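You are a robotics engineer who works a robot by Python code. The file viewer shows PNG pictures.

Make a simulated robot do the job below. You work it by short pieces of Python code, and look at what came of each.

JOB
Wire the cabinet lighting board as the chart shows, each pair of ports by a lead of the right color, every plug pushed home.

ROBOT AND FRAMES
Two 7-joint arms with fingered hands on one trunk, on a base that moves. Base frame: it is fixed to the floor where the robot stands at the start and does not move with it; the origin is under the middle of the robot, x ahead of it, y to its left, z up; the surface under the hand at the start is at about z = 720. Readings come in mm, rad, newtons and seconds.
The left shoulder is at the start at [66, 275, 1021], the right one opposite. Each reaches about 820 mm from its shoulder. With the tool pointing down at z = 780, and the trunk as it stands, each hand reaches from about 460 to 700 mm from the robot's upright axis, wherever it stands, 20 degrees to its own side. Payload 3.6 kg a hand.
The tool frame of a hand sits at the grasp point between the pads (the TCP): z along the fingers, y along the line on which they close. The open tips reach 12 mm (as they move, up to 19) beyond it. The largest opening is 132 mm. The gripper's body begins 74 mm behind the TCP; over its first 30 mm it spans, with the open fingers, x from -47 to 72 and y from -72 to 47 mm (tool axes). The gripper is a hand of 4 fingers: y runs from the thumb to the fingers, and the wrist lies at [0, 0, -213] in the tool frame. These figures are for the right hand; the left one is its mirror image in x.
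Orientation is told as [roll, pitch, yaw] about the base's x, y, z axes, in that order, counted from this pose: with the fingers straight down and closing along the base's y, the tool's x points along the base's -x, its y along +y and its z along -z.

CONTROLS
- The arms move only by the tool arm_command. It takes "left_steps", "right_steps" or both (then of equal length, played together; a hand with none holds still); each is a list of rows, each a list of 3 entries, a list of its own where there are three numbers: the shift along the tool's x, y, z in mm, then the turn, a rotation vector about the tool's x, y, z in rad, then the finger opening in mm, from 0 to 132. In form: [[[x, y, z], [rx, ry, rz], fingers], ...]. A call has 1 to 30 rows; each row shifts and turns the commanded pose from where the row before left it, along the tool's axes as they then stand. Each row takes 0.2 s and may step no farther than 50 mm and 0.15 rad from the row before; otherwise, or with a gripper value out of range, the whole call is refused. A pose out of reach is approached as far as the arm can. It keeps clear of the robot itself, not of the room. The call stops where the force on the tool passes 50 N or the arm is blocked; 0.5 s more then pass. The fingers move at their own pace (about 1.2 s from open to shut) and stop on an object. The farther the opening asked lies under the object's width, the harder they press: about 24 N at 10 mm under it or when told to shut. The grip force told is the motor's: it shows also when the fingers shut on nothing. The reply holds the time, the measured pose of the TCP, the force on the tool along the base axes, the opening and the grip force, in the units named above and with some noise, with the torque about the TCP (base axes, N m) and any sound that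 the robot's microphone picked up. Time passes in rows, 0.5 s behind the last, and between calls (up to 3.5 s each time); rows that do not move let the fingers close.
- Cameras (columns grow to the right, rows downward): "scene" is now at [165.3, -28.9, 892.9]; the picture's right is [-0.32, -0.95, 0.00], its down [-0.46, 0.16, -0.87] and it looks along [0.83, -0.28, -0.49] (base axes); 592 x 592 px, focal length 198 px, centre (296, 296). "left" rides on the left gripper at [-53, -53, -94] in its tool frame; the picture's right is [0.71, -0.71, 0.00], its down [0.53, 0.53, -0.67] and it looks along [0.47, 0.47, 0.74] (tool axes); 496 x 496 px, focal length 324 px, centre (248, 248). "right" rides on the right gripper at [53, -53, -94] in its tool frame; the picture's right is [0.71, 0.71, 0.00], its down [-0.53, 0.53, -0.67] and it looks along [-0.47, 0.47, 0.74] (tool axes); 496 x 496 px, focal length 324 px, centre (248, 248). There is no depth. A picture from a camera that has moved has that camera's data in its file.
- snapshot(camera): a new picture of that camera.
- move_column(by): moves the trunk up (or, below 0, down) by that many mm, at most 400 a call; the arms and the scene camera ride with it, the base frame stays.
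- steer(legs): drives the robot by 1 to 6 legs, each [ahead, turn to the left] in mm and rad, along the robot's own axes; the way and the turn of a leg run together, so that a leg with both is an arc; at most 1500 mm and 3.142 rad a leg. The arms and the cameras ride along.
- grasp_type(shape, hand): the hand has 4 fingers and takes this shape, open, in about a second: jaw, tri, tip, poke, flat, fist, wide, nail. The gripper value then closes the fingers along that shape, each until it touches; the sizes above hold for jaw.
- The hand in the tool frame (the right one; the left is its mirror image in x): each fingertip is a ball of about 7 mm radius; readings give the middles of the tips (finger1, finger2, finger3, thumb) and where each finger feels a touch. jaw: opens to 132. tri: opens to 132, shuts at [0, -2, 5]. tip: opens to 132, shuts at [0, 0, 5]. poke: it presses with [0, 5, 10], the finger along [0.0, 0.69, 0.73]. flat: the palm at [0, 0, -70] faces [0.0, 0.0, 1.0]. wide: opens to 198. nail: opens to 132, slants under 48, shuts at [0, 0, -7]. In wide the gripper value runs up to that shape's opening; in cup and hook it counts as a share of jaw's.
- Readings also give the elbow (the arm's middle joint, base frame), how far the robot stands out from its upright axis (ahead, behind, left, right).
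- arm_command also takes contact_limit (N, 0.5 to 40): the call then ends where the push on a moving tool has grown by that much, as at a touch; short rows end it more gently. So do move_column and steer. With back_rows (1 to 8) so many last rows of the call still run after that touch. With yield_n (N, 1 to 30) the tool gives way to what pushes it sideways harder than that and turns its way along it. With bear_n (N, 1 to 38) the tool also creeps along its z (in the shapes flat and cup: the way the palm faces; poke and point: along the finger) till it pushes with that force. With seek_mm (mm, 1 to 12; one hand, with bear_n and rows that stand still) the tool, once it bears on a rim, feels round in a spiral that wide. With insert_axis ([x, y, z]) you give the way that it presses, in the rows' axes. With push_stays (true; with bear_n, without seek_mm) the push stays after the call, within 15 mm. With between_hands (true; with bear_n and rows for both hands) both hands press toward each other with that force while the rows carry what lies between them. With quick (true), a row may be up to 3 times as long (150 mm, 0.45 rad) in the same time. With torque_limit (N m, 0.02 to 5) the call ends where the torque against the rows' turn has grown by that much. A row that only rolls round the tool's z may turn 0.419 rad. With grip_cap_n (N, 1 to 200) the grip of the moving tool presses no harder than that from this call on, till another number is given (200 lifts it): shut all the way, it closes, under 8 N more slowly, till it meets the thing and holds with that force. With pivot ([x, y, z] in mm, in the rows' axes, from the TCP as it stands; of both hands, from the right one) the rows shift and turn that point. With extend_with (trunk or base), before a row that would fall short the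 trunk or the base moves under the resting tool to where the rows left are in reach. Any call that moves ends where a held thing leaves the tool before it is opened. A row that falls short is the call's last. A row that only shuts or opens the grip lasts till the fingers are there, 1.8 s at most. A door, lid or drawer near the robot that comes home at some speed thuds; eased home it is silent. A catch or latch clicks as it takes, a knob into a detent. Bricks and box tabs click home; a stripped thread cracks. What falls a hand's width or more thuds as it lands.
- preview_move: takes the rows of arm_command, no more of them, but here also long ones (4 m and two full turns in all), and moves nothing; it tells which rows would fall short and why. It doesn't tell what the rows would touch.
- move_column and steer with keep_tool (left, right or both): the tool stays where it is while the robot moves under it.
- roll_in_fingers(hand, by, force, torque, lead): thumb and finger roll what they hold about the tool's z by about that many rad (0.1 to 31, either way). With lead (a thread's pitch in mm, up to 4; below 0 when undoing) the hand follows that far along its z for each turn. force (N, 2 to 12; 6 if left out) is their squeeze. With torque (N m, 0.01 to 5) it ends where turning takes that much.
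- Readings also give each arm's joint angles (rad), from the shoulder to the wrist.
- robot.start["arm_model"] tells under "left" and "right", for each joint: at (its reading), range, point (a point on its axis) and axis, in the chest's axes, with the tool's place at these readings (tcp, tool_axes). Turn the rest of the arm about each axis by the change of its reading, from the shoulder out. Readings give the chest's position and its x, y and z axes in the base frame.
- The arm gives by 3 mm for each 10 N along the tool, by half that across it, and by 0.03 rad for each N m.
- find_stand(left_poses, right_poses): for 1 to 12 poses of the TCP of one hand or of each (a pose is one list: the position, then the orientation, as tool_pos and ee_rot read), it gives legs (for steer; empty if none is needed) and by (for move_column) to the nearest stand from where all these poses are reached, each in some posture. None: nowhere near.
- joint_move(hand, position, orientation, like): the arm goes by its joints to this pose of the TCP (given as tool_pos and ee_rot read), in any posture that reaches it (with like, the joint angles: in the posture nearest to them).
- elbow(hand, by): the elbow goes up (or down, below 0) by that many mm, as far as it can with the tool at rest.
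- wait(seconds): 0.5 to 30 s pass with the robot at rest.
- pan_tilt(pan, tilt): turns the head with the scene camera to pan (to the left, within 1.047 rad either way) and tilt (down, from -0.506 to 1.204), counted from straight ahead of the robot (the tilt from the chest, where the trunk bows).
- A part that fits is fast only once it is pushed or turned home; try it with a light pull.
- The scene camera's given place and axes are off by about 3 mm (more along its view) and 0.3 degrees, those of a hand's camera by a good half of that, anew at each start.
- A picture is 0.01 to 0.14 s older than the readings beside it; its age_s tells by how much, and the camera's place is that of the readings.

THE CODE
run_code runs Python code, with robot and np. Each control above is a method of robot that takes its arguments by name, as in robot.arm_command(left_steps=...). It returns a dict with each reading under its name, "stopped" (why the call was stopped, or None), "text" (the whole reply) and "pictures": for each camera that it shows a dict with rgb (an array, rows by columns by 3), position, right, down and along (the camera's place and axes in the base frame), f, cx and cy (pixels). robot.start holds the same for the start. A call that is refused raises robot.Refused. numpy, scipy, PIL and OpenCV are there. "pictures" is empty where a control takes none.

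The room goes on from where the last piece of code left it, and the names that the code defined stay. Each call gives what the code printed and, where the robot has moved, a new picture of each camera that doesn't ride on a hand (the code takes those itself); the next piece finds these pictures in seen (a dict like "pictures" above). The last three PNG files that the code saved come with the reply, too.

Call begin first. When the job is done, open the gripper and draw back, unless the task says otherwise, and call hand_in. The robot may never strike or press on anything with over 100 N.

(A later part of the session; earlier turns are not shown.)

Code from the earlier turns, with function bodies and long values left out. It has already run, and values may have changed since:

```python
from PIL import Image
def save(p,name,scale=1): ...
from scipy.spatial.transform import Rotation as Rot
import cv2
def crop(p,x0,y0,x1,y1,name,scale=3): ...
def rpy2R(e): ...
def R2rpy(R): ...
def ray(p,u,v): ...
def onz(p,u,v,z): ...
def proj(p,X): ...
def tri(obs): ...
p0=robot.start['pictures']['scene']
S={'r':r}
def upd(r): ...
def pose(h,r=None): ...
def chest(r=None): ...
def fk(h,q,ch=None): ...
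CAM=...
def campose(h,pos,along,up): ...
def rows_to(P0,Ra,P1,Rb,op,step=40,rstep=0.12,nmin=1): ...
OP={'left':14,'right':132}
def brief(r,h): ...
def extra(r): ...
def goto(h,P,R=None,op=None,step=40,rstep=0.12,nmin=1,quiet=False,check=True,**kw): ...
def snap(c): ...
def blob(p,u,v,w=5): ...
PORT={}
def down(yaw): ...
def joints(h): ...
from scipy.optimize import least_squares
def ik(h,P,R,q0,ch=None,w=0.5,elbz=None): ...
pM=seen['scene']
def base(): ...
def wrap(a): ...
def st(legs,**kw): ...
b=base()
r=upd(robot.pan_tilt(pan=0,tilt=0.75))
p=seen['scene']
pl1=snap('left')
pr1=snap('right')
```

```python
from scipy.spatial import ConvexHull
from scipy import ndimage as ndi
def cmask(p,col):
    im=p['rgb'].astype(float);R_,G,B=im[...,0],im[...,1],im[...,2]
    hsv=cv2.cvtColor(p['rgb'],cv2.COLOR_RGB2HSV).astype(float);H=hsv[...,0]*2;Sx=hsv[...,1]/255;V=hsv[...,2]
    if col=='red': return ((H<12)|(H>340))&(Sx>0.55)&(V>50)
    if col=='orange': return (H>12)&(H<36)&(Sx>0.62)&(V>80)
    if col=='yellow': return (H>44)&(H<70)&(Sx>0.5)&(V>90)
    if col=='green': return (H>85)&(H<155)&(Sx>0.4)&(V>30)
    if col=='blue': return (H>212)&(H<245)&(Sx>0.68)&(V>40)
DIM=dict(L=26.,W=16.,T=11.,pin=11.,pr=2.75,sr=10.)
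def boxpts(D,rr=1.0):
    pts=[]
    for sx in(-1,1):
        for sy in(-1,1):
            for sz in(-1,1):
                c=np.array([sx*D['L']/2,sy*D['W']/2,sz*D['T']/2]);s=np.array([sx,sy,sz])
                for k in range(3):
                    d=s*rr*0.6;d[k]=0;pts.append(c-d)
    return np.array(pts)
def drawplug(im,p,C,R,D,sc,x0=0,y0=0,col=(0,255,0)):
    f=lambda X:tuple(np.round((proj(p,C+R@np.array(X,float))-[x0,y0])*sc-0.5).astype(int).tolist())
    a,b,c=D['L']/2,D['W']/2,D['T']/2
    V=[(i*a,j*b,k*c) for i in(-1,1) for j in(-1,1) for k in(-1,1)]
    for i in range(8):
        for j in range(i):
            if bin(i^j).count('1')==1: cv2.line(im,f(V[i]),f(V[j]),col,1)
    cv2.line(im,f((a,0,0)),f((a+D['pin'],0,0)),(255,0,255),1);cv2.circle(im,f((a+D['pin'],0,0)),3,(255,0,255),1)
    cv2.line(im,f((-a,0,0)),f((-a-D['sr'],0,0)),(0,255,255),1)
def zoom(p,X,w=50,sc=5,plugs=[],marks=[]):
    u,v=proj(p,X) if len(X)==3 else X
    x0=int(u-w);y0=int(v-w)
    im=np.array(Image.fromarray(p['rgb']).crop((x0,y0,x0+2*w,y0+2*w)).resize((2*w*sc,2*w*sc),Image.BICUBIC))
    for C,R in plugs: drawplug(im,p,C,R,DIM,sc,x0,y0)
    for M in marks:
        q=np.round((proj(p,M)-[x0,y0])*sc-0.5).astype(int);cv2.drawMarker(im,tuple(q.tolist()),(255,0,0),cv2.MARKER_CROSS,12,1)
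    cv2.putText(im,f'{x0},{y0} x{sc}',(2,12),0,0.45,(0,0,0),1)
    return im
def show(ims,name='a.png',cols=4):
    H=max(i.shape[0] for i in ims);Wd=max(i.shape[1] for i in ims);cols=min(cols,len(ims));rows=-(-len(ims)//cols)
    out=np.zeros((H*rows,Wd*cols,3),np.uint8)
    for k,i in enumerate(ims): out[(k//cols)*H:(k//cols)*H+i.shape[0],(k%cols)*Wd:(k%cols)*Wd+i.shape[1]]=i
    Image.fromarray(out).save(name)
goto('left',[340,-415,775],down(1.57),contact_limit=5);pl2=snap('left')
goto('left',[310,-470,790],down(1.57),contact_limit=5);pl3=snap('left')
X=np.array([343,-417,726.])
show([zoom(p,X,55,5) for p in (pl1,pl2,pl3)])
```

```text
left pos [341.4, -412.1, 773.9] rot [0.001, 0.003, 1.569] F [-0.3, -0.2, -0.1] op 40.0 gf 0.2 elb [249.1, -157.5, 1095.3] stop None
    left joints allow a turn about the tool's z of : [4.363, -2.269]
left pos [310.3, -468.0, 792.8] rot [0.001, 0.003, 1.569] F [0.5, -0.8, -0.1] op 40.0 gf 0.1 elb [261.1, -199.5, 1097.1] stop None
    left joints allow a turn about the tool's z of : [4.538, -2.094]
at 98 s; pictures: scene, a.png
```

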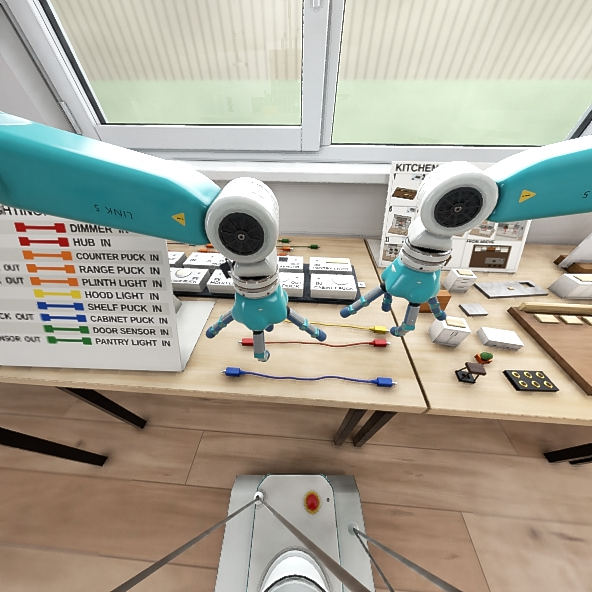

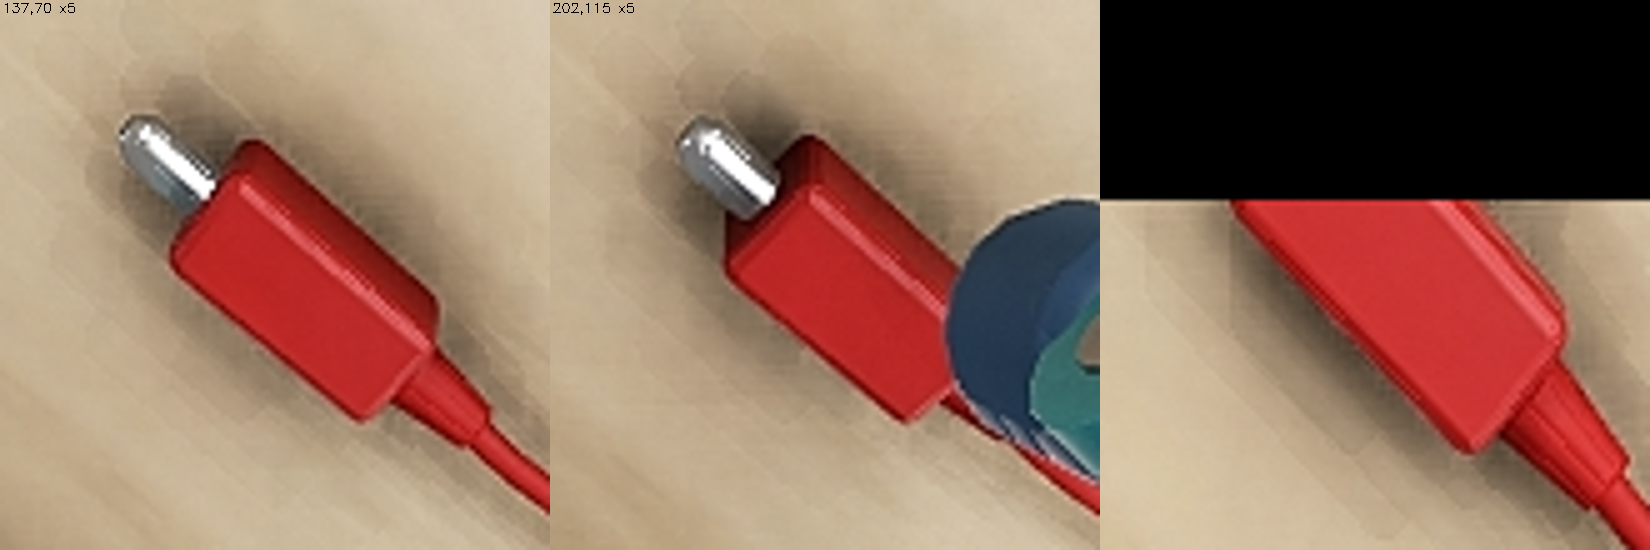

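```python
def ring(x,r,n=10): 
    t=np.linspace(0,2*np.pi,n,endpoint=False);return np.stack([np.full(n,x),r*np.cos(t),r*np.sin(t)],1)
def parts(D):
    a=D['L']/2
    return [boxpts(D),np.vstack([ring(-a,D.get('r1',3.6)),ring(-a-D['sr'],D.get('r2',2.5))]),np.vstack([ring(a,D['pr']),ring(a+D['pin']-1.5,D['pr']),ring(a+D['pin'],1.2)])]
def sdist(pts2,q):
    e=ConvexHull(pts2).equations
    return (q@e[:,:2].T+e[:,2]).max(1)
def contour(p,col,X,rad=30,fing=None):
    u,v=proj(p,X);d=(np.array(X)-p['position'])@p['along'];w=int(rad*p['f']/d*1.25)+4
    H,Wd=p['rgb'].shape[:2]
    x0=max(0,int(u-w));y0=max(0,int(v-w));x1=min(Wd,int(u+w));y1=min(H,int(v+w))
    sc=3
    im=cv2.resize(p['rgb'][y0:y1,x0:x1],None,fx=sc,fy=sc,interpolation=cv2.INTER_LINEAR)
    m=cmask({'rgb':im},col).astype(np.uint8)
    m=cv2.morphologyEx(m,cv2.MORPH_CLOSE,np.ones((5,5),np.uint8));m=cv2.morphologyEx(m,cv2.MORPH_OPEN,np.ones((5,5),np.uint8))
    m=ndi.binary_fill_holes(m).astype(np.uint8)
    cs,_=cv2.findContours(m,cv2.RETR_EXTERNAL,cv2.CHAIN_APPROX_NONE)
    cs=[c[:,0,:] for c in cs if len(c)>40]
    if not cs: return np.zeros((0,2))
    c=np.vstack(cs).astype(float)
    ok=(c[:,0]>1)&(c[:,1]>1)&(c[:,0]<m.shape[1]-2)&(c[:,1]<m.shape[0]-2)
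    q=((c[ok]+0.5)/sc+[x0,y0])[::3]
    return q
def resid(p,q,C,R,D):
    P=[proj(p,C+x@R.T) for x in parts(D)]
    d=np.minimum(sdist(P[0],q),sdist(P[1],q))
    return d
def Rz(a): return Rot.from_euler('z',a).as_matrix()
X=np.array([343,-417,726.])
views=[pl1,pl2,pl3]
qs=[contour(p,'red',X,22) for p in views]
def f(x):
    D=dict(DIM,L=x[4],W=x[5],T=x[6],sr=x[7],r1=x[8],r2=x[9])
    return np.concatenate([resid(p,q,x[:3],Rz(x[3]),D) for p,q in zip(views,qs)])
x=np.array([343,-417,726,1.57,26,16,11,10,3.6,2.5])
for s in [3,1,0.5]: x=least_squares(f,x,loss='cauchy',f_scale=s).x
print(x)
DIM.update(L=x[4],W=x[5],T=x[6],sr=x[7],r1=x[8],r2=x[9])
show([zoom(p,X,55,5,[(x[:3],Rz(x[3]))]) for p in views])
```

```text
[ 345.438 -419.189  727.915    1.589   23.861   12.546   10.468   30.408    3.717   -0.647]
at 98 s; pictures: a.png
```

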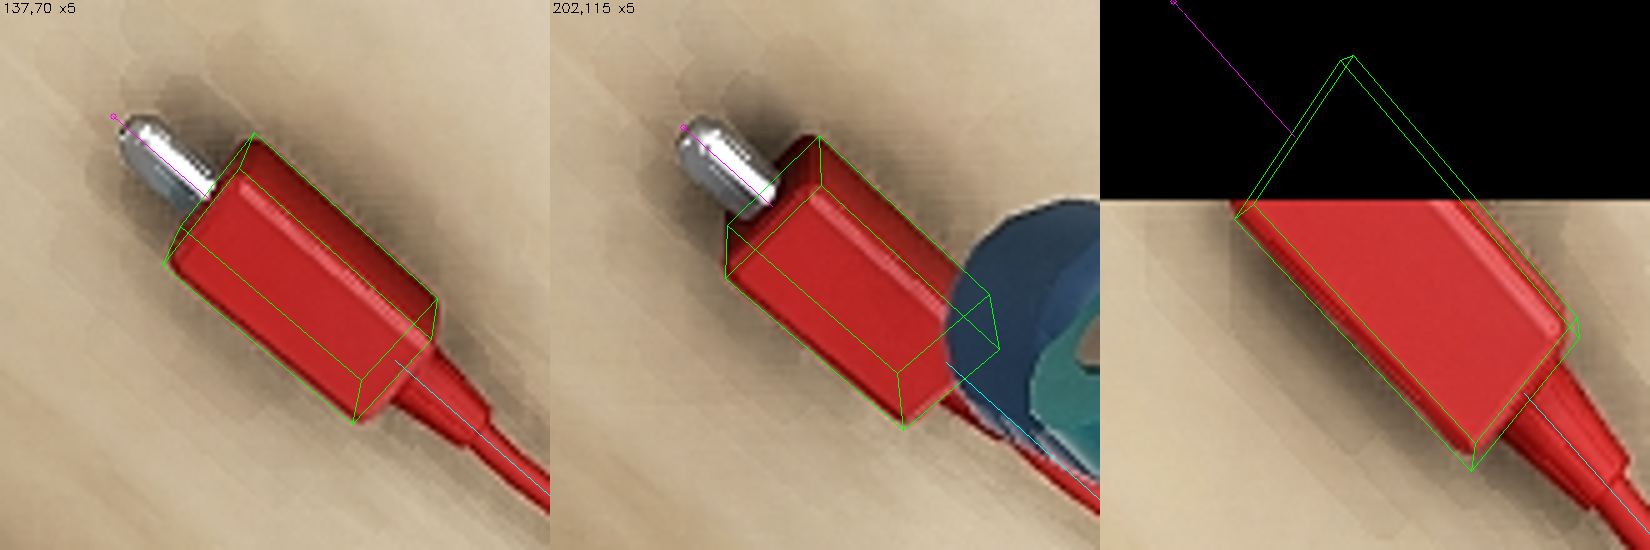

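```python
DIM.update(L=24.5,W=13,T=11.5,sr=10,r1=3.6,r2=2.5,pin=10.5)
def rd(t=0.5): return upd(robot.wait(seconds=t))
for i in range(3): print(rd()['left_tool_pos'])
r=goto('left',[345,-426,760],down(1.589),op=30)
for i in range(3): print(rd()['left_tool_pos'])
def fine(h,P,R=None,op=None,tol=0.6,n=3,**kw):
    P=np.array(P,float)
    if R is None: R=pose(h)[1]
    for i in range(n):
        P0,Ra=pose(h)
        if np.linalg.norm(P-P0)<tol and np.linalg.norm(Rot.from_matrix(Ra.T@R).as_rotvec())<0.006 and (op is None or op==OP[h]): break
        r=goto(h,P,R,op,quiet=True,**kw)
        if r['stopped']: return r
        rd()
    return S['r']
def extra(r):
    for k in r:
        if k not in robot.start and k!='pictures' and 'joints allow' not in k: print('   ',k,':',r[k])
fine('left',[345.5,-426,745],down(1.589));brief(S['r'],'left')
pl4=snap('left')
r=goto('left',[345.5,-426,728],down(1.589),step=2,contact_limit=2);print(r['text'])
pl5=snap('left')
show([pl4['rgb'],pl5['rgb']])
```

```text
[310.3, -468.1, 792.9]
[310.4, -468.0, 792.9]
[310.4, -468.0, 792.9]
left pos [345.7, -424.2, 759.9] rot [-0.005, -0.005, 1.589] F [-1.1, -1.0, 0.6] op 31.3 gf 0.0 elb [251.9, -178.3, 1089.4] stop None
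    left joints allow a turn about the tool's z of : [4.363, -2.269]
[345.5, -424.3, 760.0]
[345.2, -425.0, 759.2]
[345.1, -425.1, 759.2]
left pos [346.4, -426.2, 743.7] rot [-0.003, 0.004, 1.589] F [-0.7, 0.7, -0.6] op 29.5 gf 0.1 elb [248.9, -174.6, 1077.2] stop None
left pos [344.2, -426.9, 732.4] rot [-0.003, 0.004, 1.587] F [0.4, 0.8, 1.9] op 30.2 gf 0.1 elb [246.3, -183.5, 1073.6] stop stopped in row 8 (left hand): the force on the tool changed by as much as was asked; the commanded pose now lies on the row's line, as far along as the tool got
    left_touch : [None, [-1.2, 20.0, 13.5], None, [-0.8, -23.6, 12.8]]
    stopped in row 8 (left hand) : the force on the tool changed by as much as was asked; the commanded pose now lies on the row's line, as far along as the tool got
clock: 106.6
left_tool_pos: [344.2, -426.9, 732.4]
left_ee_rot: [-0.003, 0.004, 1.587]
left_contact_force: [0.4, 0.8, 1.9]
left_torque: [0.04, -0.03, 0.0]
left_opening: 30.2
left_grasp_force: 0.1
left_shape: tip
left_fingertips: [[-95.4, 0.3, -9.8], [0.5, 21.3, 4.4], [95.3, 0.1, -7.2], [-0.7, -20.7, 5.6]]
left_touch: [-, [-1.2, 20.0, 13.5], -, [-0.8, -23.6, 12.8]]
left_joint angles: [1.058, 0.436, -1.553, 1.445, -2.011, 1.161, 1.311]
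left_elbow: [246.3, -183.5, 1073.6]
right_tool_pos: [361.2, -701.0, 801.0]
right_ee_rot: [0.003, -0.001, 1.565]
right_contact_force: [-0.3, 0.6, -0.3]
right_torque: [-0.01, 0.02, 0.01]
right_opening: 39.8
right_grasp_force: 0.0
right_shape: tip
right_fingertips: [[90.7, 0.6, -4.1], [-0.3, 27.0, 5.1], [-90.2, -0.4, -4.1], [-0.4, -27.2, 5.2]]
right_joint angles: [1.058, 0.759, -1.429, 1.728, -1.946, 1.258, 1.258]
right_elbow: [252.9, -953.5, 1112.9]
left joints allow a turn about the tool's z of: [4.363, -2.269]
trunk travel left (down, up): [-484.0, 191.0]
robot x, y, heading: [-56.6, -531.0, 0.031]
stands out: [489.0, 257.0, 408.0, 496.0]
chest position: [-52.4, -531.6, 1207.1]
chest axes: [[0.9995, 0.0278, -0.0136], [-0.0278, 0.9996, 0.0001], [0.0136, 0.0003, 0.9999]]
head pan, tilt: [0.0, 0.75]
stopped in row 8 (left hand): the force on the tool changed by as much as was asked; the commanded pose now lies on the row's line, as far along as the tool got
at 107 s; pictures: scene, a.png
```

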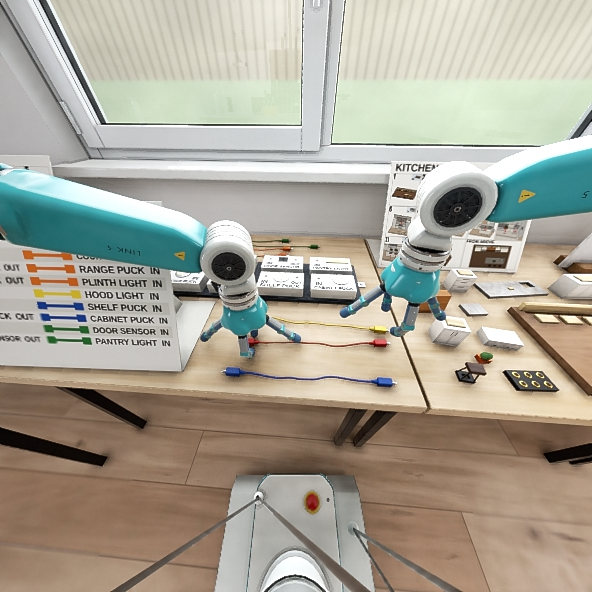

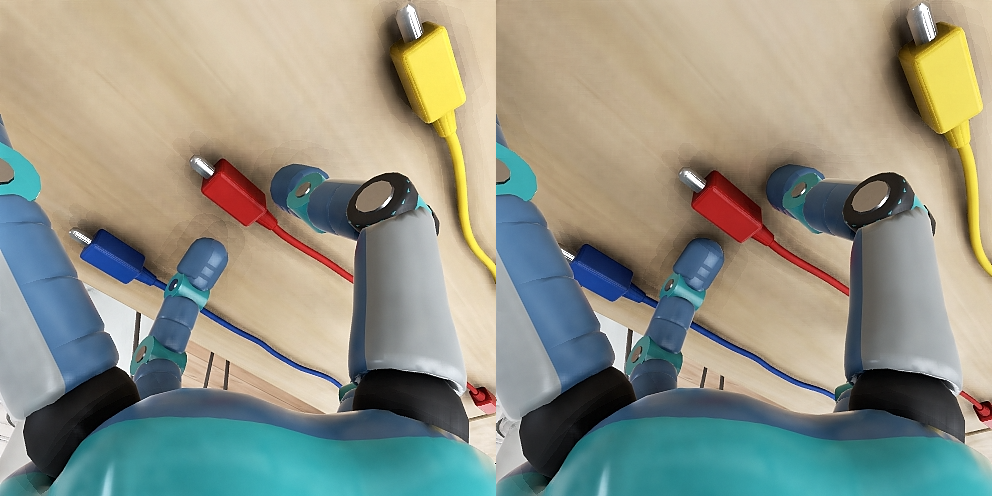

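```python
for col,X0,views in [('red',[345,-419,726],[pl1,pl2,pl4,pl5]),('yellow',[422,-430,726],[pl4,pl5])]:
    qs=[contour(p,col,np.array(X0),18) for p in views]
    def f(x):
        D=dict(DIM,L=x[0],W=x[1],T=x[2])
        return np.concatenate([resid(p,q,np.r_[x[3+3*i:5+3*i],720+x[2]/2],Rz(x[5+3*i]),D) for i,(p,q) in enumerate(zip(views,qs))])
    x=np.array([25,13,12]+[X0[0],X0[1],1.57]*len(views),float)
    for s in [3,1,0.5]: x=least_squares(f,x,loss='cauchy',f_scale=s).x
    print(x)
def grip(h,op,**kw):
    OP[h]=op
    r=upd(robot.arm_command(**{h+'_steps':[[[0,0,0],[0,0,0],op]]*kw.pop('n',2)},**kw));brief(r,h);print('  tips',r[h+'_fingertips'],r.get(h+'_touch'));return r
def rel(h,d,rv=[0,0,0],n=1,op=None,quiet=False,**kw):
    # d, rv in base axes
    R=pose(h)[1];op=OP[h] if op is None else op;OP[h]=op;rows=[]
    d=np.array(d,float)/n;rv=np.array(rv,float)/n
    for i in range(n):
        rows.append([(R.T@d).tolist(),(R.T@rv).tolist(),float(op)]);R=Rot.from_rotvec(rv).as_matrix()@R
    r=upd(robot.arm_command(**{h+'_steps':rows},**kw))
    if not quiet or r['stopped']: brief(r,h)
    return r
rel('left',[0.8,1,0.7])
grip('left',0,grip_cap_n=10,n=4)
pl6=snap('left')
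r=rel('left',[0,-10,80],n=8);print(r['left_fingertips'],r.get('left_touch'))
pl7=snap('left');pr2=snap('right')
show([pl6['rgb'],pl7['rgb'],zoom(snap('scene'),pose('left')[0],62,4)])
```

```text
[  25.274   12.554   11.461  344.687 -420.169    1.594  344.673 -420.336    1.599  344.948 -420.264    1.587  345.762 -420.047    1.594]
[  27.814   13.063    2.351  423.365 -436.937    1.451  422.968 -436.873    1.449]
left pos [344.5, -425.5, 731.0] rot [0.008, -0.004, 1.589] F [0.2, 0.1, 3.2] op 30.2 gf 0.0 elb [249.2, -186.2, 1071.3] stop None
left pos [345.5, -426.3, 732.5] rot [0.005, 0.001, 1.59] F [0.3, 0.2, 1.8] op 11.1 gf 10.3 elb [247.3, -185.0, 1073.5] stop None
  tips [[-95.2, -0.2, -8.8], [-0.1, 11.4, 4.9], [94.0, -0.5, -7.6], [-0.4, -12.2, 4.5]] [None, [-0.1, 5.5, 5.2], None, [-0.1, -7.8, 7.4]]
left pos [345.0, -436.3, 811.3] rot [0.003, 0.001, 1.59] F [0.6, -0.6, -0.4] op 10.7 gf 9.8 elb [261.3, -173.8, 1112.8] stop None
[[-75.8, 0.6, 3.1], [-0.1, 10.1, 4.2], [84.4, -0.3, -0.4], [-0.1, -11.3, 3.7]] [None, [-0.3, 5.8, 5.3], None, [-0.3, -7.0, 4.5]]
at 111 s; pictures: scene, a.png
```

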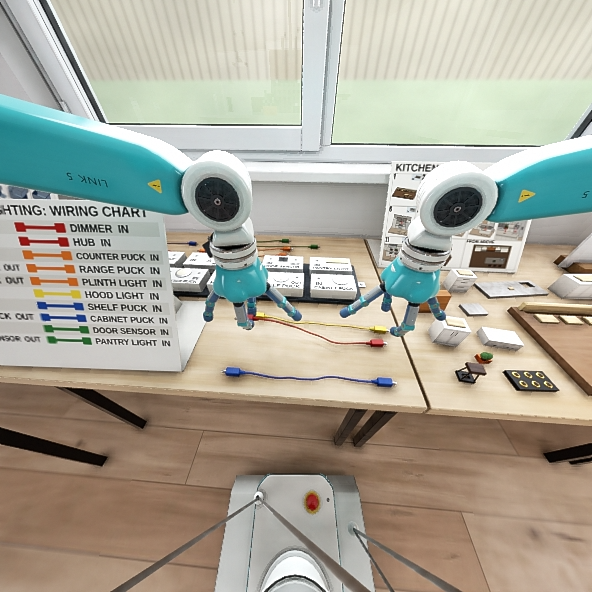

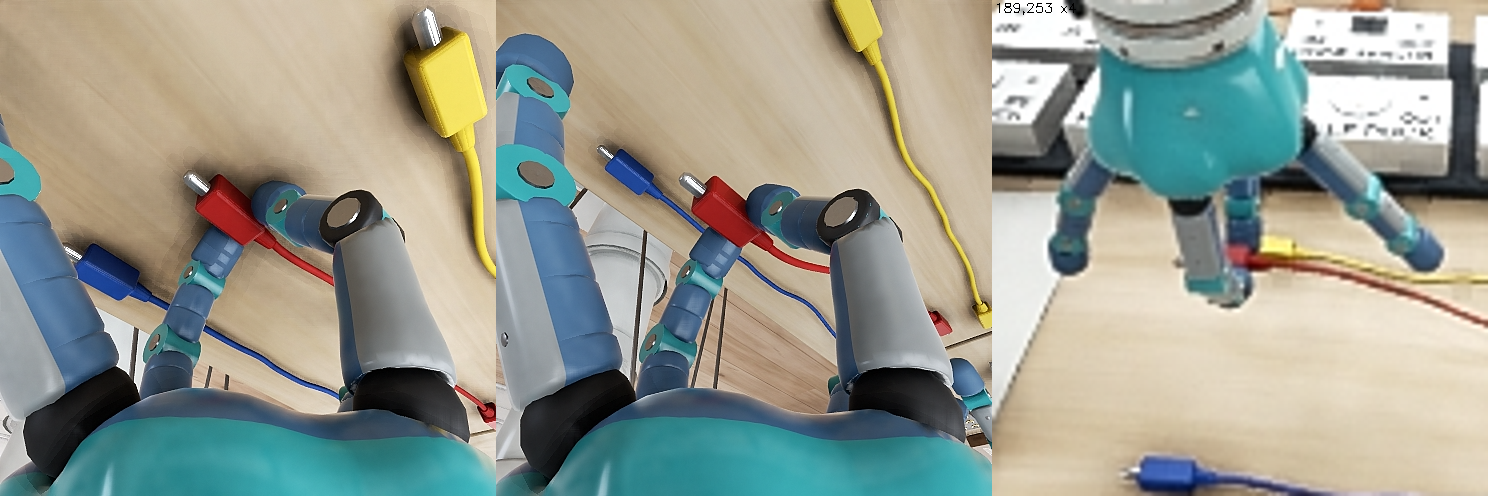

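```python
goto('right',[370,-700,880],down(1.57))
ims=[]
for sh in ['poke','fist','flat']:
    r=upd(robot.grasp_type(shape=sh,hand='right'));r=rd(1);print(sh,r['right_opening'],r['right_fingertips'],r['left_fingertips'])
    ims+= [zoom(snap('scene'),pose('right')[0],62,4),snap('right')['rgb']]
show(ims[::2]+ims[1::2],cols=3)
```

```text
right pos [370.3, -702.7, 876.8] rot [0.003, -0.001, 1.565] F [-0.6, -0.2, -0.5] op 39.8 gf 0.0 elb [256.9, -963.1, 1156.3] stop None
    left_touch : [None, [0.2, 5.7, 5.3], None, [-0.6, -7.5, 4.0]]
poke 0.2 [[19.3, -0.1, -26.9], [0.3, 18.6, -27.5], [-19.2, 0.5, -27.1], [0.2, 0.8, 5.6]] [[-75.8, 0.6, 3.1], [-0.1, 10.1, 4.2], [84.4, -0.3, -0.4], [-0.1, -11.3, 3.7]]
fist 0.2 [[4.7, 0.1, -12.0], [-0.2, 5.4, -10.7], [-4.3, 0.1, -11.6], [0.2, 6.0, -23.2]] [[-75.8, 0.6, 3.1], [-0.1, 10.1, 4.2], [84.4, -0.3, -0.4], [-0.1, -11.3, 3.7]]
flat 0.1 [[18.2, -0.2, 12.7], [-0.4, 29.8, 14.7], [-17.2, 0.3, 13.0], [-0.1, 22.3, -6.4]] [[-76.1, 0.1, 4.3], [-0.1, 10.1, 4.2], [84.4, -0.3, -0.4], [-0.1, -11.3, 3.7]]
at 119 s; pictures: scene, a.png
```

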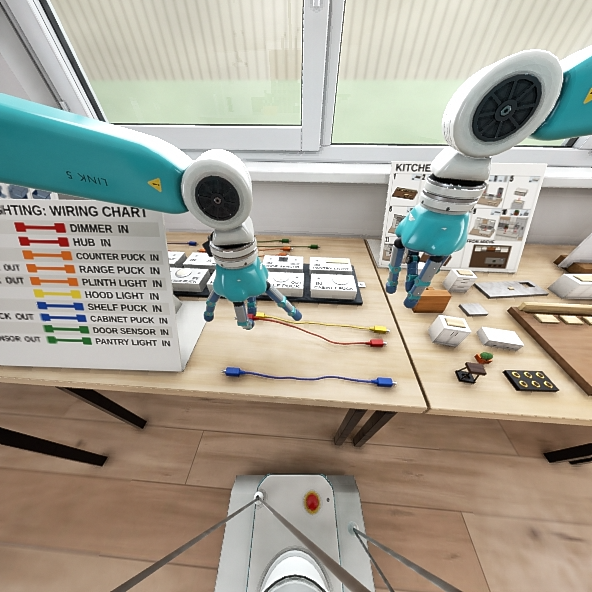

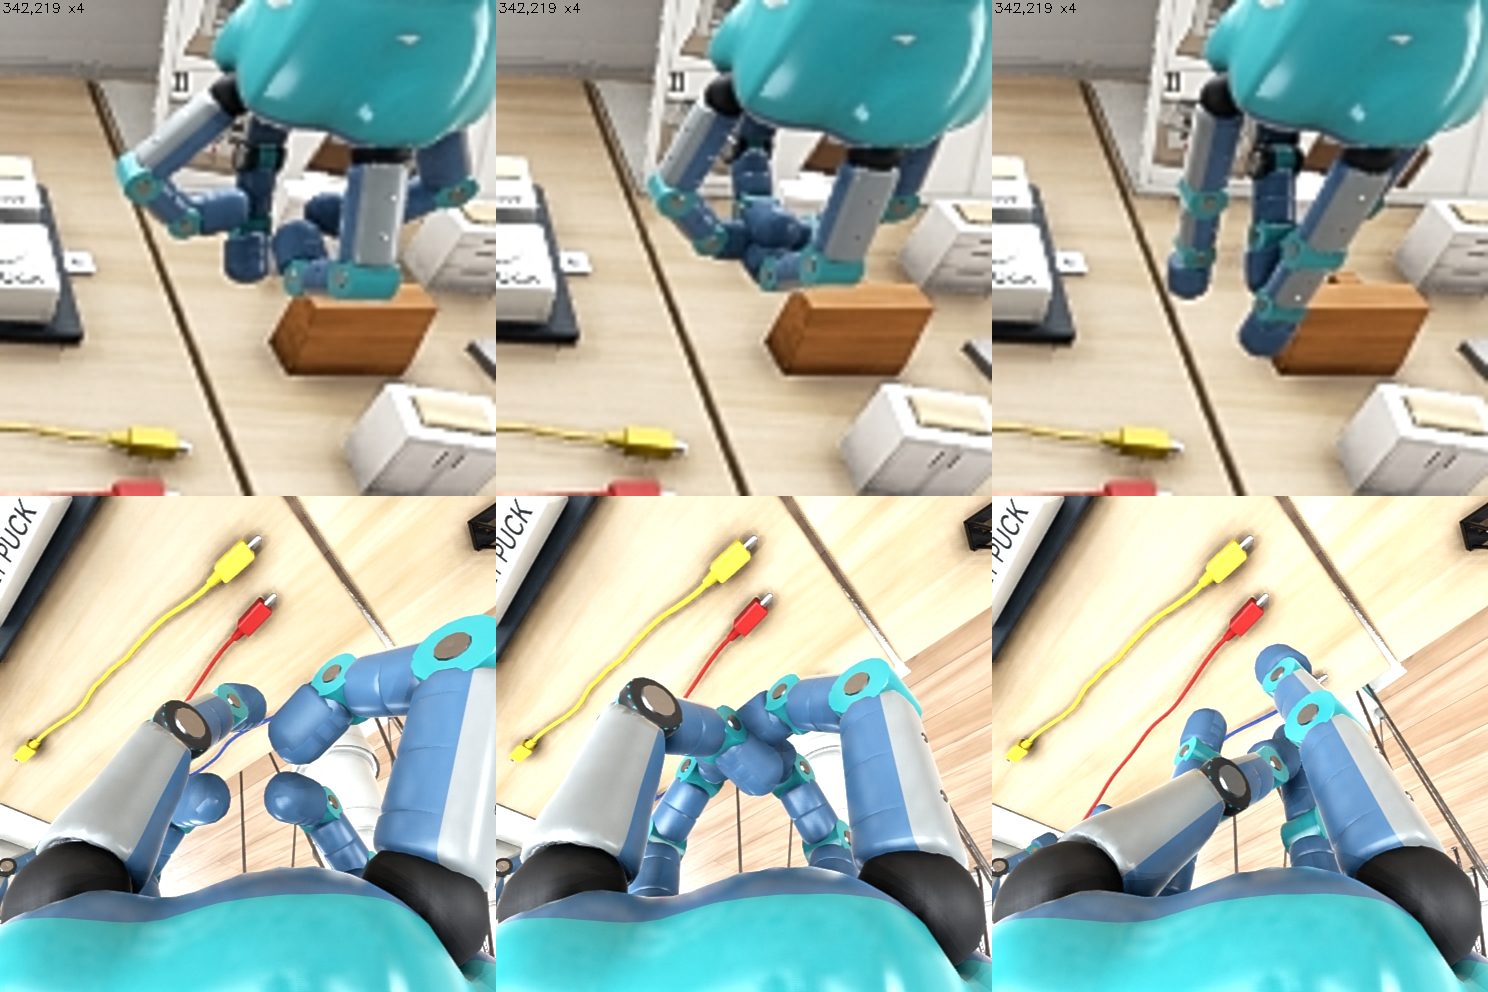

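```python
upd(robot.grasp_type(shape='wide',hand='right'));OP['right']=198
goto('right',[380,-850,1000],down(1.57))
upd(robot.pan_tilt(pan=0,tilt=0.45))
ims=[]
for z,y in [(870,-470),(930,-510),(1000,-540)]:
    goto('left',[350,y,z],down(1.589),step=15);r=rd(1.5);print(r['left_fingertips'])
    ims.append(zoom(snap('scene'),(330,330),160,2))
show(ims+[snap('left')['rgb']],cols=2)
```

```text
right pos [378.3, -849.1, 1002.2] rot [-0.002, -0.004, 1.574] F [-0.5, -0.8, 0.3] op 196.0 gf 0.0 elb [180.7, -1059.1, 1240.7] stop None
    left_touch : [None, [0.4, 6.5, 4.4], None, [-0.5, -6.9, 3.8]]
left pos [349.8, -469.8, 870.6] rot [-0.004, -0.001, 1.589] F [0.4, -0.3, -0.6] op 10.7 gf 9.9 elb [276.7, -195.9, 1137.9] stop None
    left_touch : [None, [0.2, 6.5, 5.5], None, [0.0, -7.1, 3.8]]
[[-75.3, 0.6, 4.5], [-0.1, 10.1, 4.2], [84.4, -0.3, -0.4], [-0.1, -11.3, 3.7]]
left pos [349.0, -510.2, 928.5] rot [-0.004, -0.001, 1.591] F [-0.1, -0.2, -0.2] op 10.8 gf 10.1 elb [285.9, -230.4, 1170.8] stop None
    left_touch : [None, [-0.2, 7.0, 4.9], None, [0.6, -6.1, 3.2]]
[[-75.3, 0.6, 4.5], [0.8, 10.2, 4.8], [84.4, -0.3, -0.4], [-0.1, -11.3, 3.7]]
left pos [351.1, -540.9, 999.2] rot [0.004, -0.001, 1.59] F [-0.1, -1.0, -0.2] op 10.9 gf 9.8 elb [291.9, -255.6, 1208.6] stop None
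    left_touch : [None, [0.1, 7.2, 5.4], None, [-0.1, -5.8, 4.0]]
[[-75.3, 0.6, 4.5], [0.8, 10.2, 4.8], [84.4, -0.3, -0.4], [1.3, -10.0, 4.3]]
at 132 s; pictures: scene, a.png
```

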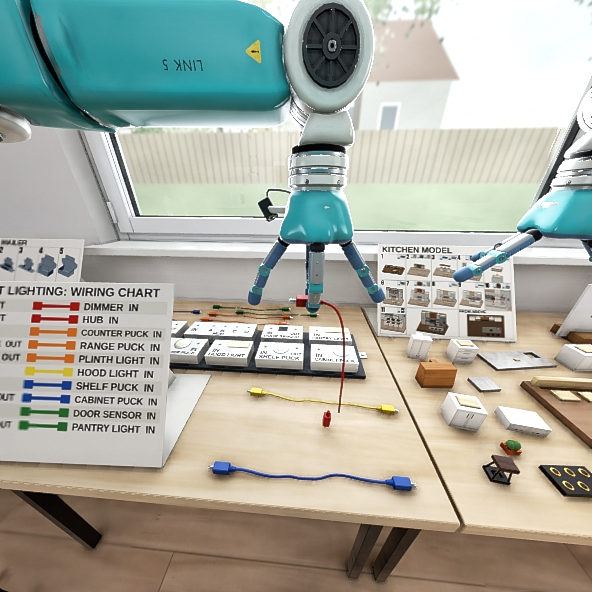

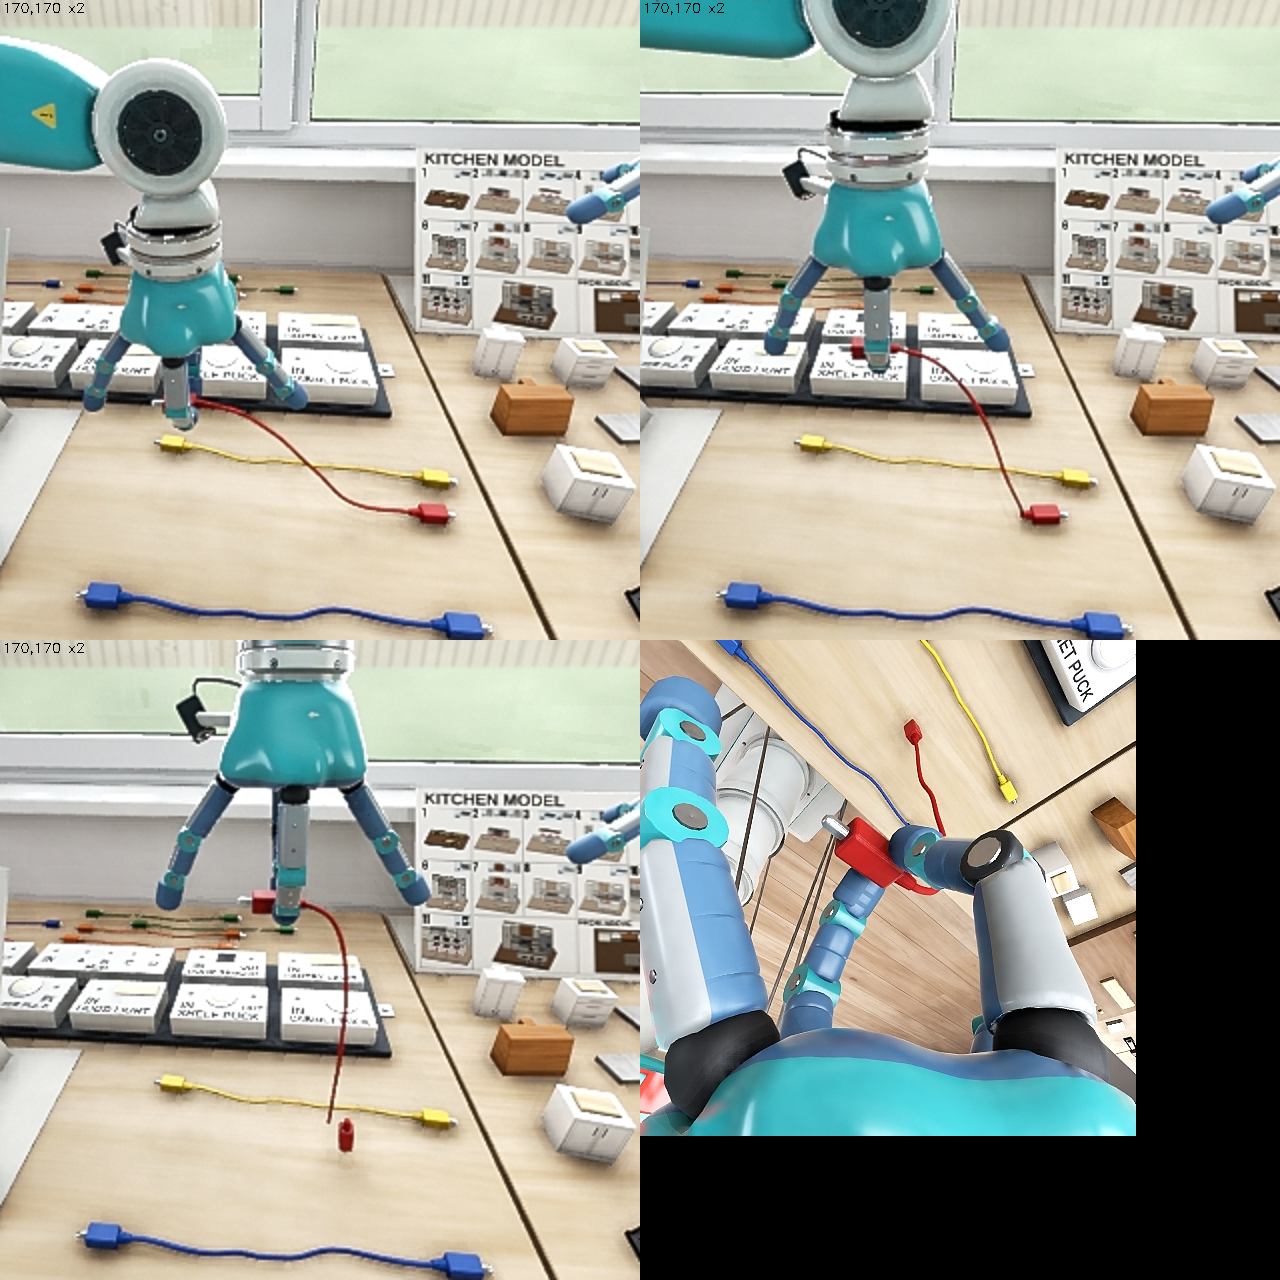

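```python
DIM.update(L=25,W=12.6,T=11.5)
def yawof(h): 
    return R2rpy(pose(h)[1])[2]
YAW={'left':1.589,'right':1.57}
def go(h,P=None,yaw=None,op=None,step=40,tilt=None,**kw):
    # tool-down move, yaw unwrapped
    P0,Ra=pose(h);P=P0 if P is None else np.array(P,float)
    y0=YAW[h]+wrap(yawof(h)-YAW[h]);y1=y0 if yaw is None else yaw
    n=int(max(1,np.ceil(abs(y1-y0)/2.5)))
    for i in range(1,n+1):
        R=down(y0+(y1-y0)*i/n)
        if tilt is not None and i==n: R=Rot.from_rotvec(tilt).as_matrix()@R
        r=goto(h,P0+(P-P0)*i/n,R,op,step=step,**kw);YAW[h]=y0+(y1-y0)*i/n
        if r['stopped']: break
    return r
def toolpic(p,h,r=None):
    P,R=pose(h,r);q=dict(p);q['position']=R.T@(p['position']-P)
    for k in('right','down','along'): q[k]=R.T@p[k]
    return q
def snapT(h):
    r=robot.snapshot(camera=h);p=r['pictures'][h]
    c,Rc=CAM[h];q=dict(p);q.update(position=c.copy(),right=Rc[:,0],down=Rc[:,1],along=Rc[:,2]);return p,q
rd(2)
p,q=snapT('left');t=toolpic(p,'left');print(t['position'],t['right'],t['down'],t['along'])
go('left',[370,-640,975],step=10);rd(1)
go('left',[390,-560,900],step=8)
go('left',[410,-540,870],yaw=np.pi,step=10)
print(joints('left'))
go('right',[300,-720,930],yaw=np.pi/4)
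print(joints('right'),S['r']['right_fingertips'])
upd(robot.pan_tilt(pan=-0.1,tilt=0.6))
p,q=snapT('left');save(p,'a.png',1.5)
```

```text
[-53.068 -53.459 -92.162] [ 0.708 -0.706  0.   ] [ 0.524  0.526 -0.67 ] [0.473 0.475 0.742]
left pos [370.9, -641.4, 976.3] rot [0.002, -0.002, 1.59] F [-0.3, 0.4, -0.4] op 11.1 gf 10.2 elb [266.7, -371.5, 1207.8] stop None
    left_touch : [None, [0.4, 5.3, 4.9], None, [0.3, -7.2, 3.2]]
left pos [389.4, -559.6, 899.8] rot [0.002, 0.0, 1.588] F [0.4, -0.1, 0.1] op 11.1 gf 9.7 elb [283.4, -294.6, 1160.8] stop None
    left_touch : [None, [0.1, 6.4, 5.0], None, [-0.4, -7.1, 3.7]]
left pos [409.7, -539.8, 870.6] rot [0.003, 0.005, -3.14] F [-0.5, -0.4, 0.5] op 11.1 gf 10.1 elb [277.0, -287.7, 1135.3] stop None
    left_touch : [None, [0.1, 6.4, 5.4], None, [-0.5, -7.1, 3.8]]
[ 1.323  0.178 -1.332  1.155 -1.822  1.419  2.772]
right pos [300.5, -717.0, 929.4] rot [0.002, -0.001, 0.788] F [-0.2, 0.4, 0.1] op 195.8 gf 0.0 elb [239.4, -994.8, 1179.8] stop None
    left_touch : [None, [0.0, 5.8, 5.3], None, [0.0, -7.1, 4.6]]
[ 1.178  0.99  -1.288  2.183 -1.777  1.461  2.243] [[103.6, -0.5, -17.7], [-0.1, 104.0, -17.8], [-104.2, 0.0, -17.7], [0.2, -102.9, -16.1]]
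at 152 s; pictures: scene, a.png
```

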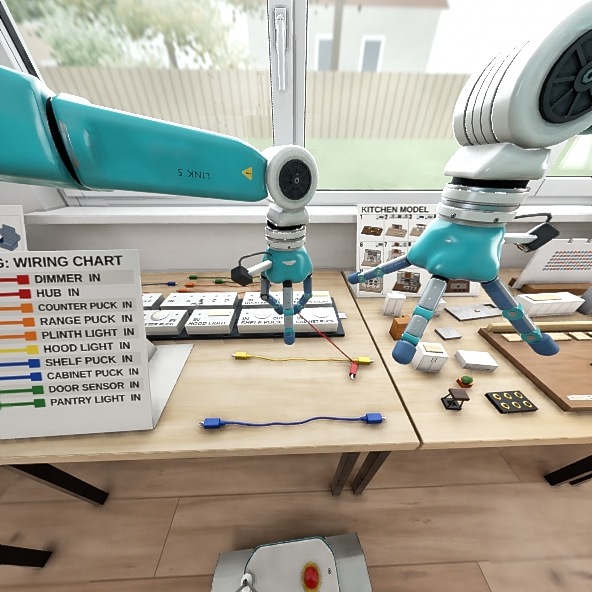

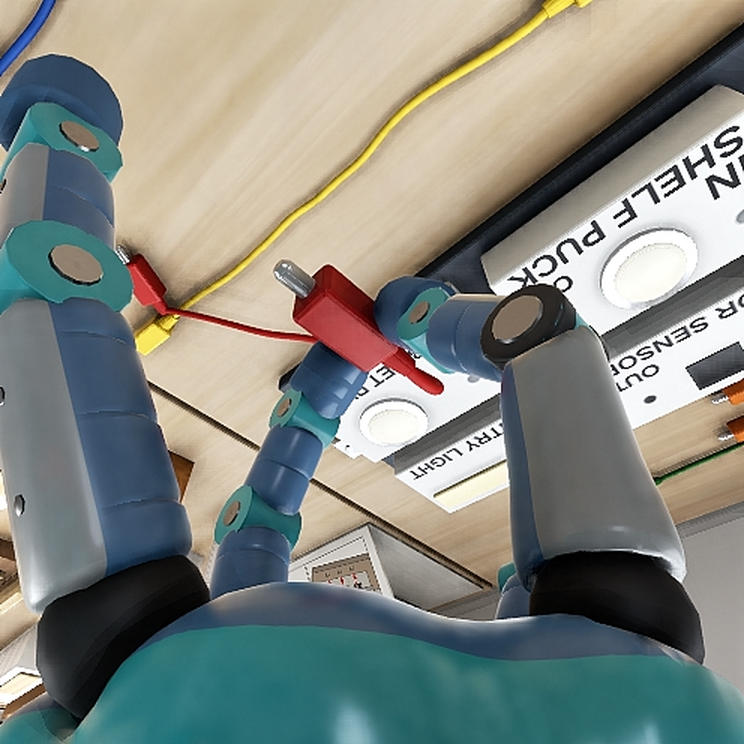

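```python
CAMT={}
for h in ['left','right']:
    ts=[]
    for i in range(6):
        r=rd();ts.append(toolpic(snap(h),h,r))
    CAMT[h]={k:np.mean([t[k] for t in ts],0) for k in('position','right','down','along')};print(h,CAMT[h])
def snapT(h):
    p=snap(h);q=dict(p);q.update(CAMT[h]);return p,q
FS={'left':-1,'right':1}   # tool-x sign of the pin at pick-up
def plugR(phi,fs,roll=0,skew=0):
    a=np.array([fs*np.cos(phi),0,np.sin(phi)]);w=np.array([0,1,0.]);t=np.cross(a,w)
    return np.stack([a,w,t],1)@Rot.from_euler('xz',[roll,skew]).as_matrix()
def tips(h): return np.array(S['r'][h+'_fingertips'],float)
def fit_hand(h,col,q,phis=(0,.4,.8,1.2,1.57),fs=None,s0=6.5,verbose=True):
    fs=FS[h] if fs is None else fs
    T=tips(h);mid=(T[1]+T[3])/2
    pts=contour(q,col,np.array([0,0,10.]),26)
    # drop points on the thumb's outline
    for c,rr in [(T[3],9.5),(T[3]+[0,-7,-7],9.5),(T[3]+[0,-14,-14],9.5)]:
        d=(c-q['position'])@q['along']
        pts=pts[np.linalg.norm(pts-proj(q,c),axis=1)>rr*q['f']/d]
    best=None
    for ph in phis:
        def f(x,full=True):
            R=plugR(x[0],fs,x[4],x[5]);C=mid+R@np.array([x[1],x[2],x[3]])
            d=resid(q,pts,C,R,DIM)
            return np.r_[d,(x[1]-s0)*0.15,x[2]*1.0,x[3]*0.25,x[4]*12,x[5]*12]
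        x=np.array([ph,s0,0,0,0,0.])
        def loss(sc):
            def L(z):
                n=len(z)-5;o=np.vstack([z,np.ones_like(z),np.zeros_like(z)]);t=1+z[:n]/sc**2
                o[0,:n]=sc**2*np.log(t);o[1,:n]=1/t;o[2,:n]=-1/(sc**2*t**2);return o
            return L
        for sc in [4,1.5,0.7]:
            s=least_squares(f,x,loss=loss(sc),x_scale=[.05,1,1,1,.05,.05],max_nfev=30);x=s.x
        if best is None or s.cost<best[0]: best=(s.cost,x,np.mean(np.abs(s.fun[:-5])<1))
    _,x,inl=best;R=plugR(x[0],fs,x[4],x[5]);C=mid+R@x[1:4]
    tip=C+R[:,0]*(DIM['L']/2+DIM['pin'])
    if verbose: print(f'{h} phi {np.degrees(x[0]):.1f} s {x[1]:.1f} w {x[2]:.1f} t {x[3]:.1f} roll {np.degrees(x[4]):.1f} skew {np.degrees(x[5]):.1f} inl {inl:.2f} n {len(pts)} mid',mid,'axis',R[:,0],'tip',tip)
    return dict(C=C,R=R,phi=x[0],tip=tip,mid=mid,x=x,inl=inl)
p,q=snapT('left');F=fit_hand('left','red',q)
im0=zoom(q,[0,0,10],70,4,[(F['C'],F['R'])])
def tipw(h,i):
    P,R=pose(h);return P+R@tips(h)[i]
PA,RA=pose('left');piv=PA+RA@F['mid'];fdir=RA@np.array([FS['left'],0,0])
tgt=piv+fdir*15+np.array([0,0,22])
off=tipw('right',2)-pose('right')[0]
print(piv,tgt,off)
dirB=np.array([-.707,-.707,0])
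goto('right',tgt-off+dirB*40,down(np.pi/4),step=20)
goto('right',tgt-off,down(np.pi/4),step=5,contact_limit=3)
print(tipw('right',2)-piv,pose('left')[0]-PA)
p,q=snapT('left');show([im0,p['rgb'],zoom(snap('scene'),piv,70,4)])
```

```text
left {'position': array([-52.805, -52.87 , -92.924]), 'right': array([ 0.705, -0.709, -0.   ]), 'down': array([ 0.527,  0.525, -0.668]), 'along': array([0.474, 0.471, 0.744])}
right {'position': array([ 53.124, -53.038, -93.756]), 'right': array([0.707, 0.707, 0.002]), 'down': array([-0.525,  0.527, -0.668]), 'along': array([-0.473,  0.471,  0.744])}
left phi 14.5 s 6.5 w -0.1 t 2.3 roll 1.3 skew 10.3 inl 0.33 n 341 mid [-0.3  -0.5   4.35] axis [-0.953  0.179  0.246] tip [-29.006   4.621   9.414]
[ 409.421 -538.913  866.247] [ 394.422 -538.922  888.172] [73.539 73.847 17.596]
right pos [294.1, -642.4, 870.6] rot [-0.003, -0.001, 0.79] F [0.1, -0.4, 0.2] op 195.8 gf 0.0 elb [270.7, -927.9, 1132.8] stop None
    left_touch : [None, [-0.4, 6.6, 5.3], None, [-0.1, -7.1, 3.7]]
right pos [322.3, -614.0, 871.4] rot [-0.001, 0.0, 0.782] F [0.5, 0.1, 0.5] op 195.8 gf 0.1 elb [283.9, -897.3, 1132.2] stop None
    left_touch : [None, [0.3, 6.0, 5.6], None, [-0.2, -7.6, 4.5]]
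[-13.203  -1.645  22.853] [ 0.  -0.1 -0.1]
at 161 s; pictures: scene, a.png
```

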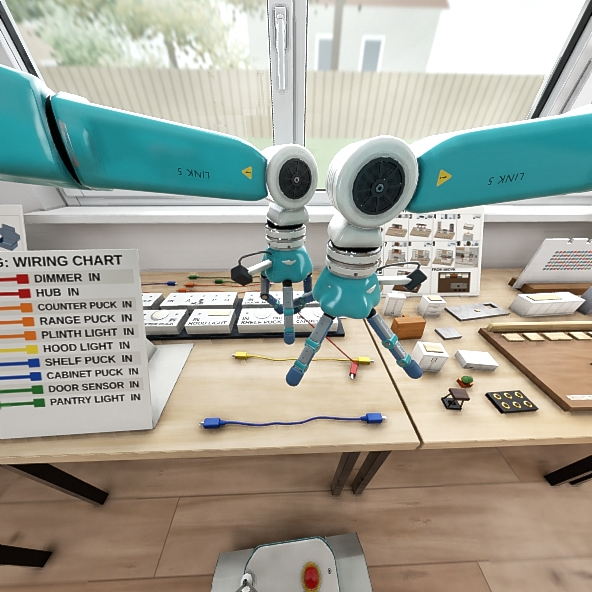

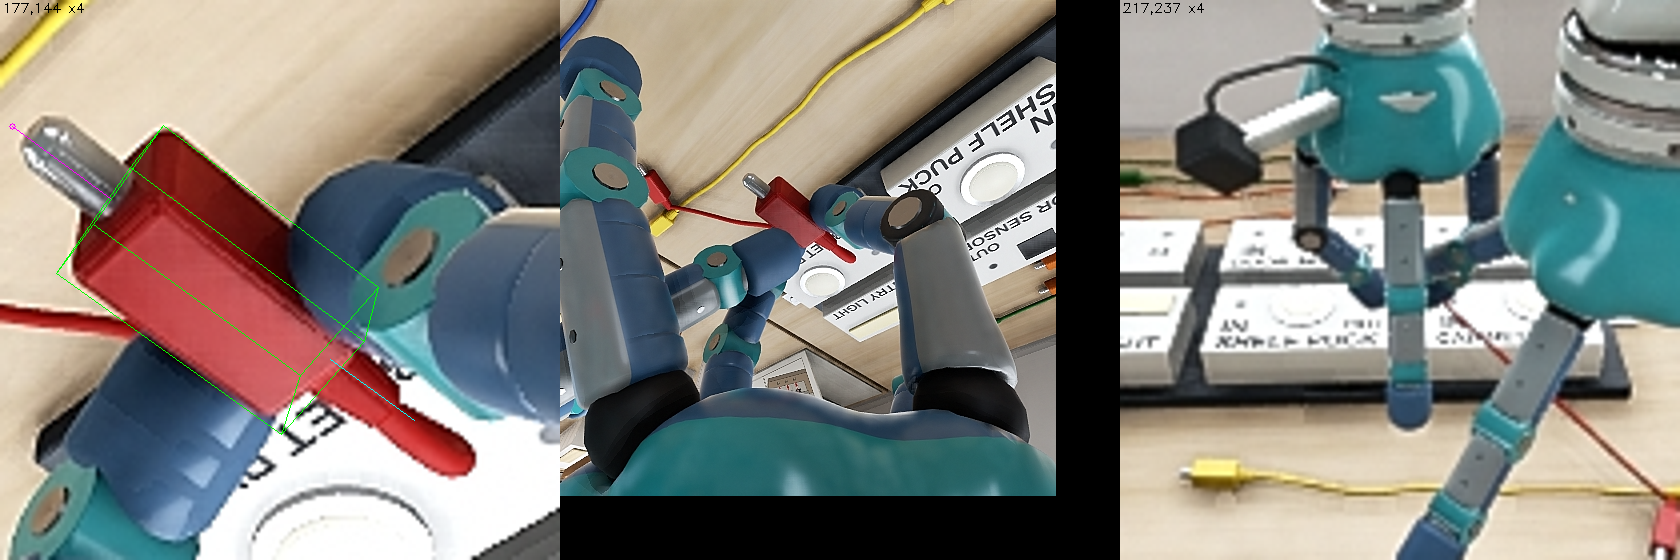

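```python
def path(h,pts,op=None,**kw):
    P0,R=pose(h);op=OP[h] if op is None else op;OP[h]=op;rows=[]
    for P in pts:
        rows.append([(R.T@(np.array(P)-P0)).tolist(),[0,0,0],float(op)]);P0=np.array(P)
    return upd(robot.arm_command(**{h+'_steps':rows},**kw))
grip('left',0,grip_cap_n=4,n=3)
ims=[]
def arc(a0,a1,r=19,n=5):
    off=tipw('right',2)-pose('right')[0]
    pts=[piv+r*(fdir*np.cos(a)+np.array([0,0,np.sin(a)]))-off for a in np.radians(np.linspace(a0,a1,n))]
    rr=path('right',pts);print(a1,'tip rel',tipw('right',2)-piv,'F',rr['right_contact_force'],rr['left_contact_force'],rr.get('right_touch'),tips('left')[[1,3]].tolist(),rr['left_grasp_force'],rr['stopped'])
    p,q=snapT('left');ims.append(zoom(q,[0,0,10],80,3))
arc(50,40,20,3);arc(35,15);arc(10,-10)
show(ims)
```

```text
left pos [409.7, -539.4, 870.6] rot [0.003, 0.005, -3.141] F [0.3, 0.5, -1.2] op 10.6 gf 4.4 elb [276.3, -286.5, 1135.7] stop None
  tips [[-78.8, -0.1, 2.2], [-0.4, 10.1, 5.5], [84.7, -0.1, -0.9], [-0.5, -11.9, 5.5]] [None, [-0.1, 6.6, 6.1], None, [0.2, -7.2, 5.1]]
40 tip rel [-14.803   0.355  11.053] F [-0.2, -1.2, 0.6] [0.1, 0.3, -0.9] None [[-0.4, 10.1, 5.5], [-0.5, -11.9, 5.5]] 3.9 None
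15 tip rel [-20.529   1.03    4.861] F [-0.9, -0.9, 0.2] [-0.1, 0.3, -1.2] [None, None, [-105.3, -0.5, -11.3], None] [[-0.4, 10.1, 5.5], [-0.5, -11.9, 5.5]] 3.7 None
-10 tip rel [-18.985   0.601  -3.542] F [-0.7, 0.1, 1.8] [0.5, 0.1, -0.8] [None, None, [-107.4, -2.7, -14.3], None] [[-0.4, 10.1, 5.5], [-0.5, -11.9, 5.5]] 4.0 None
at 166 s; pictures: scene, a.png
```

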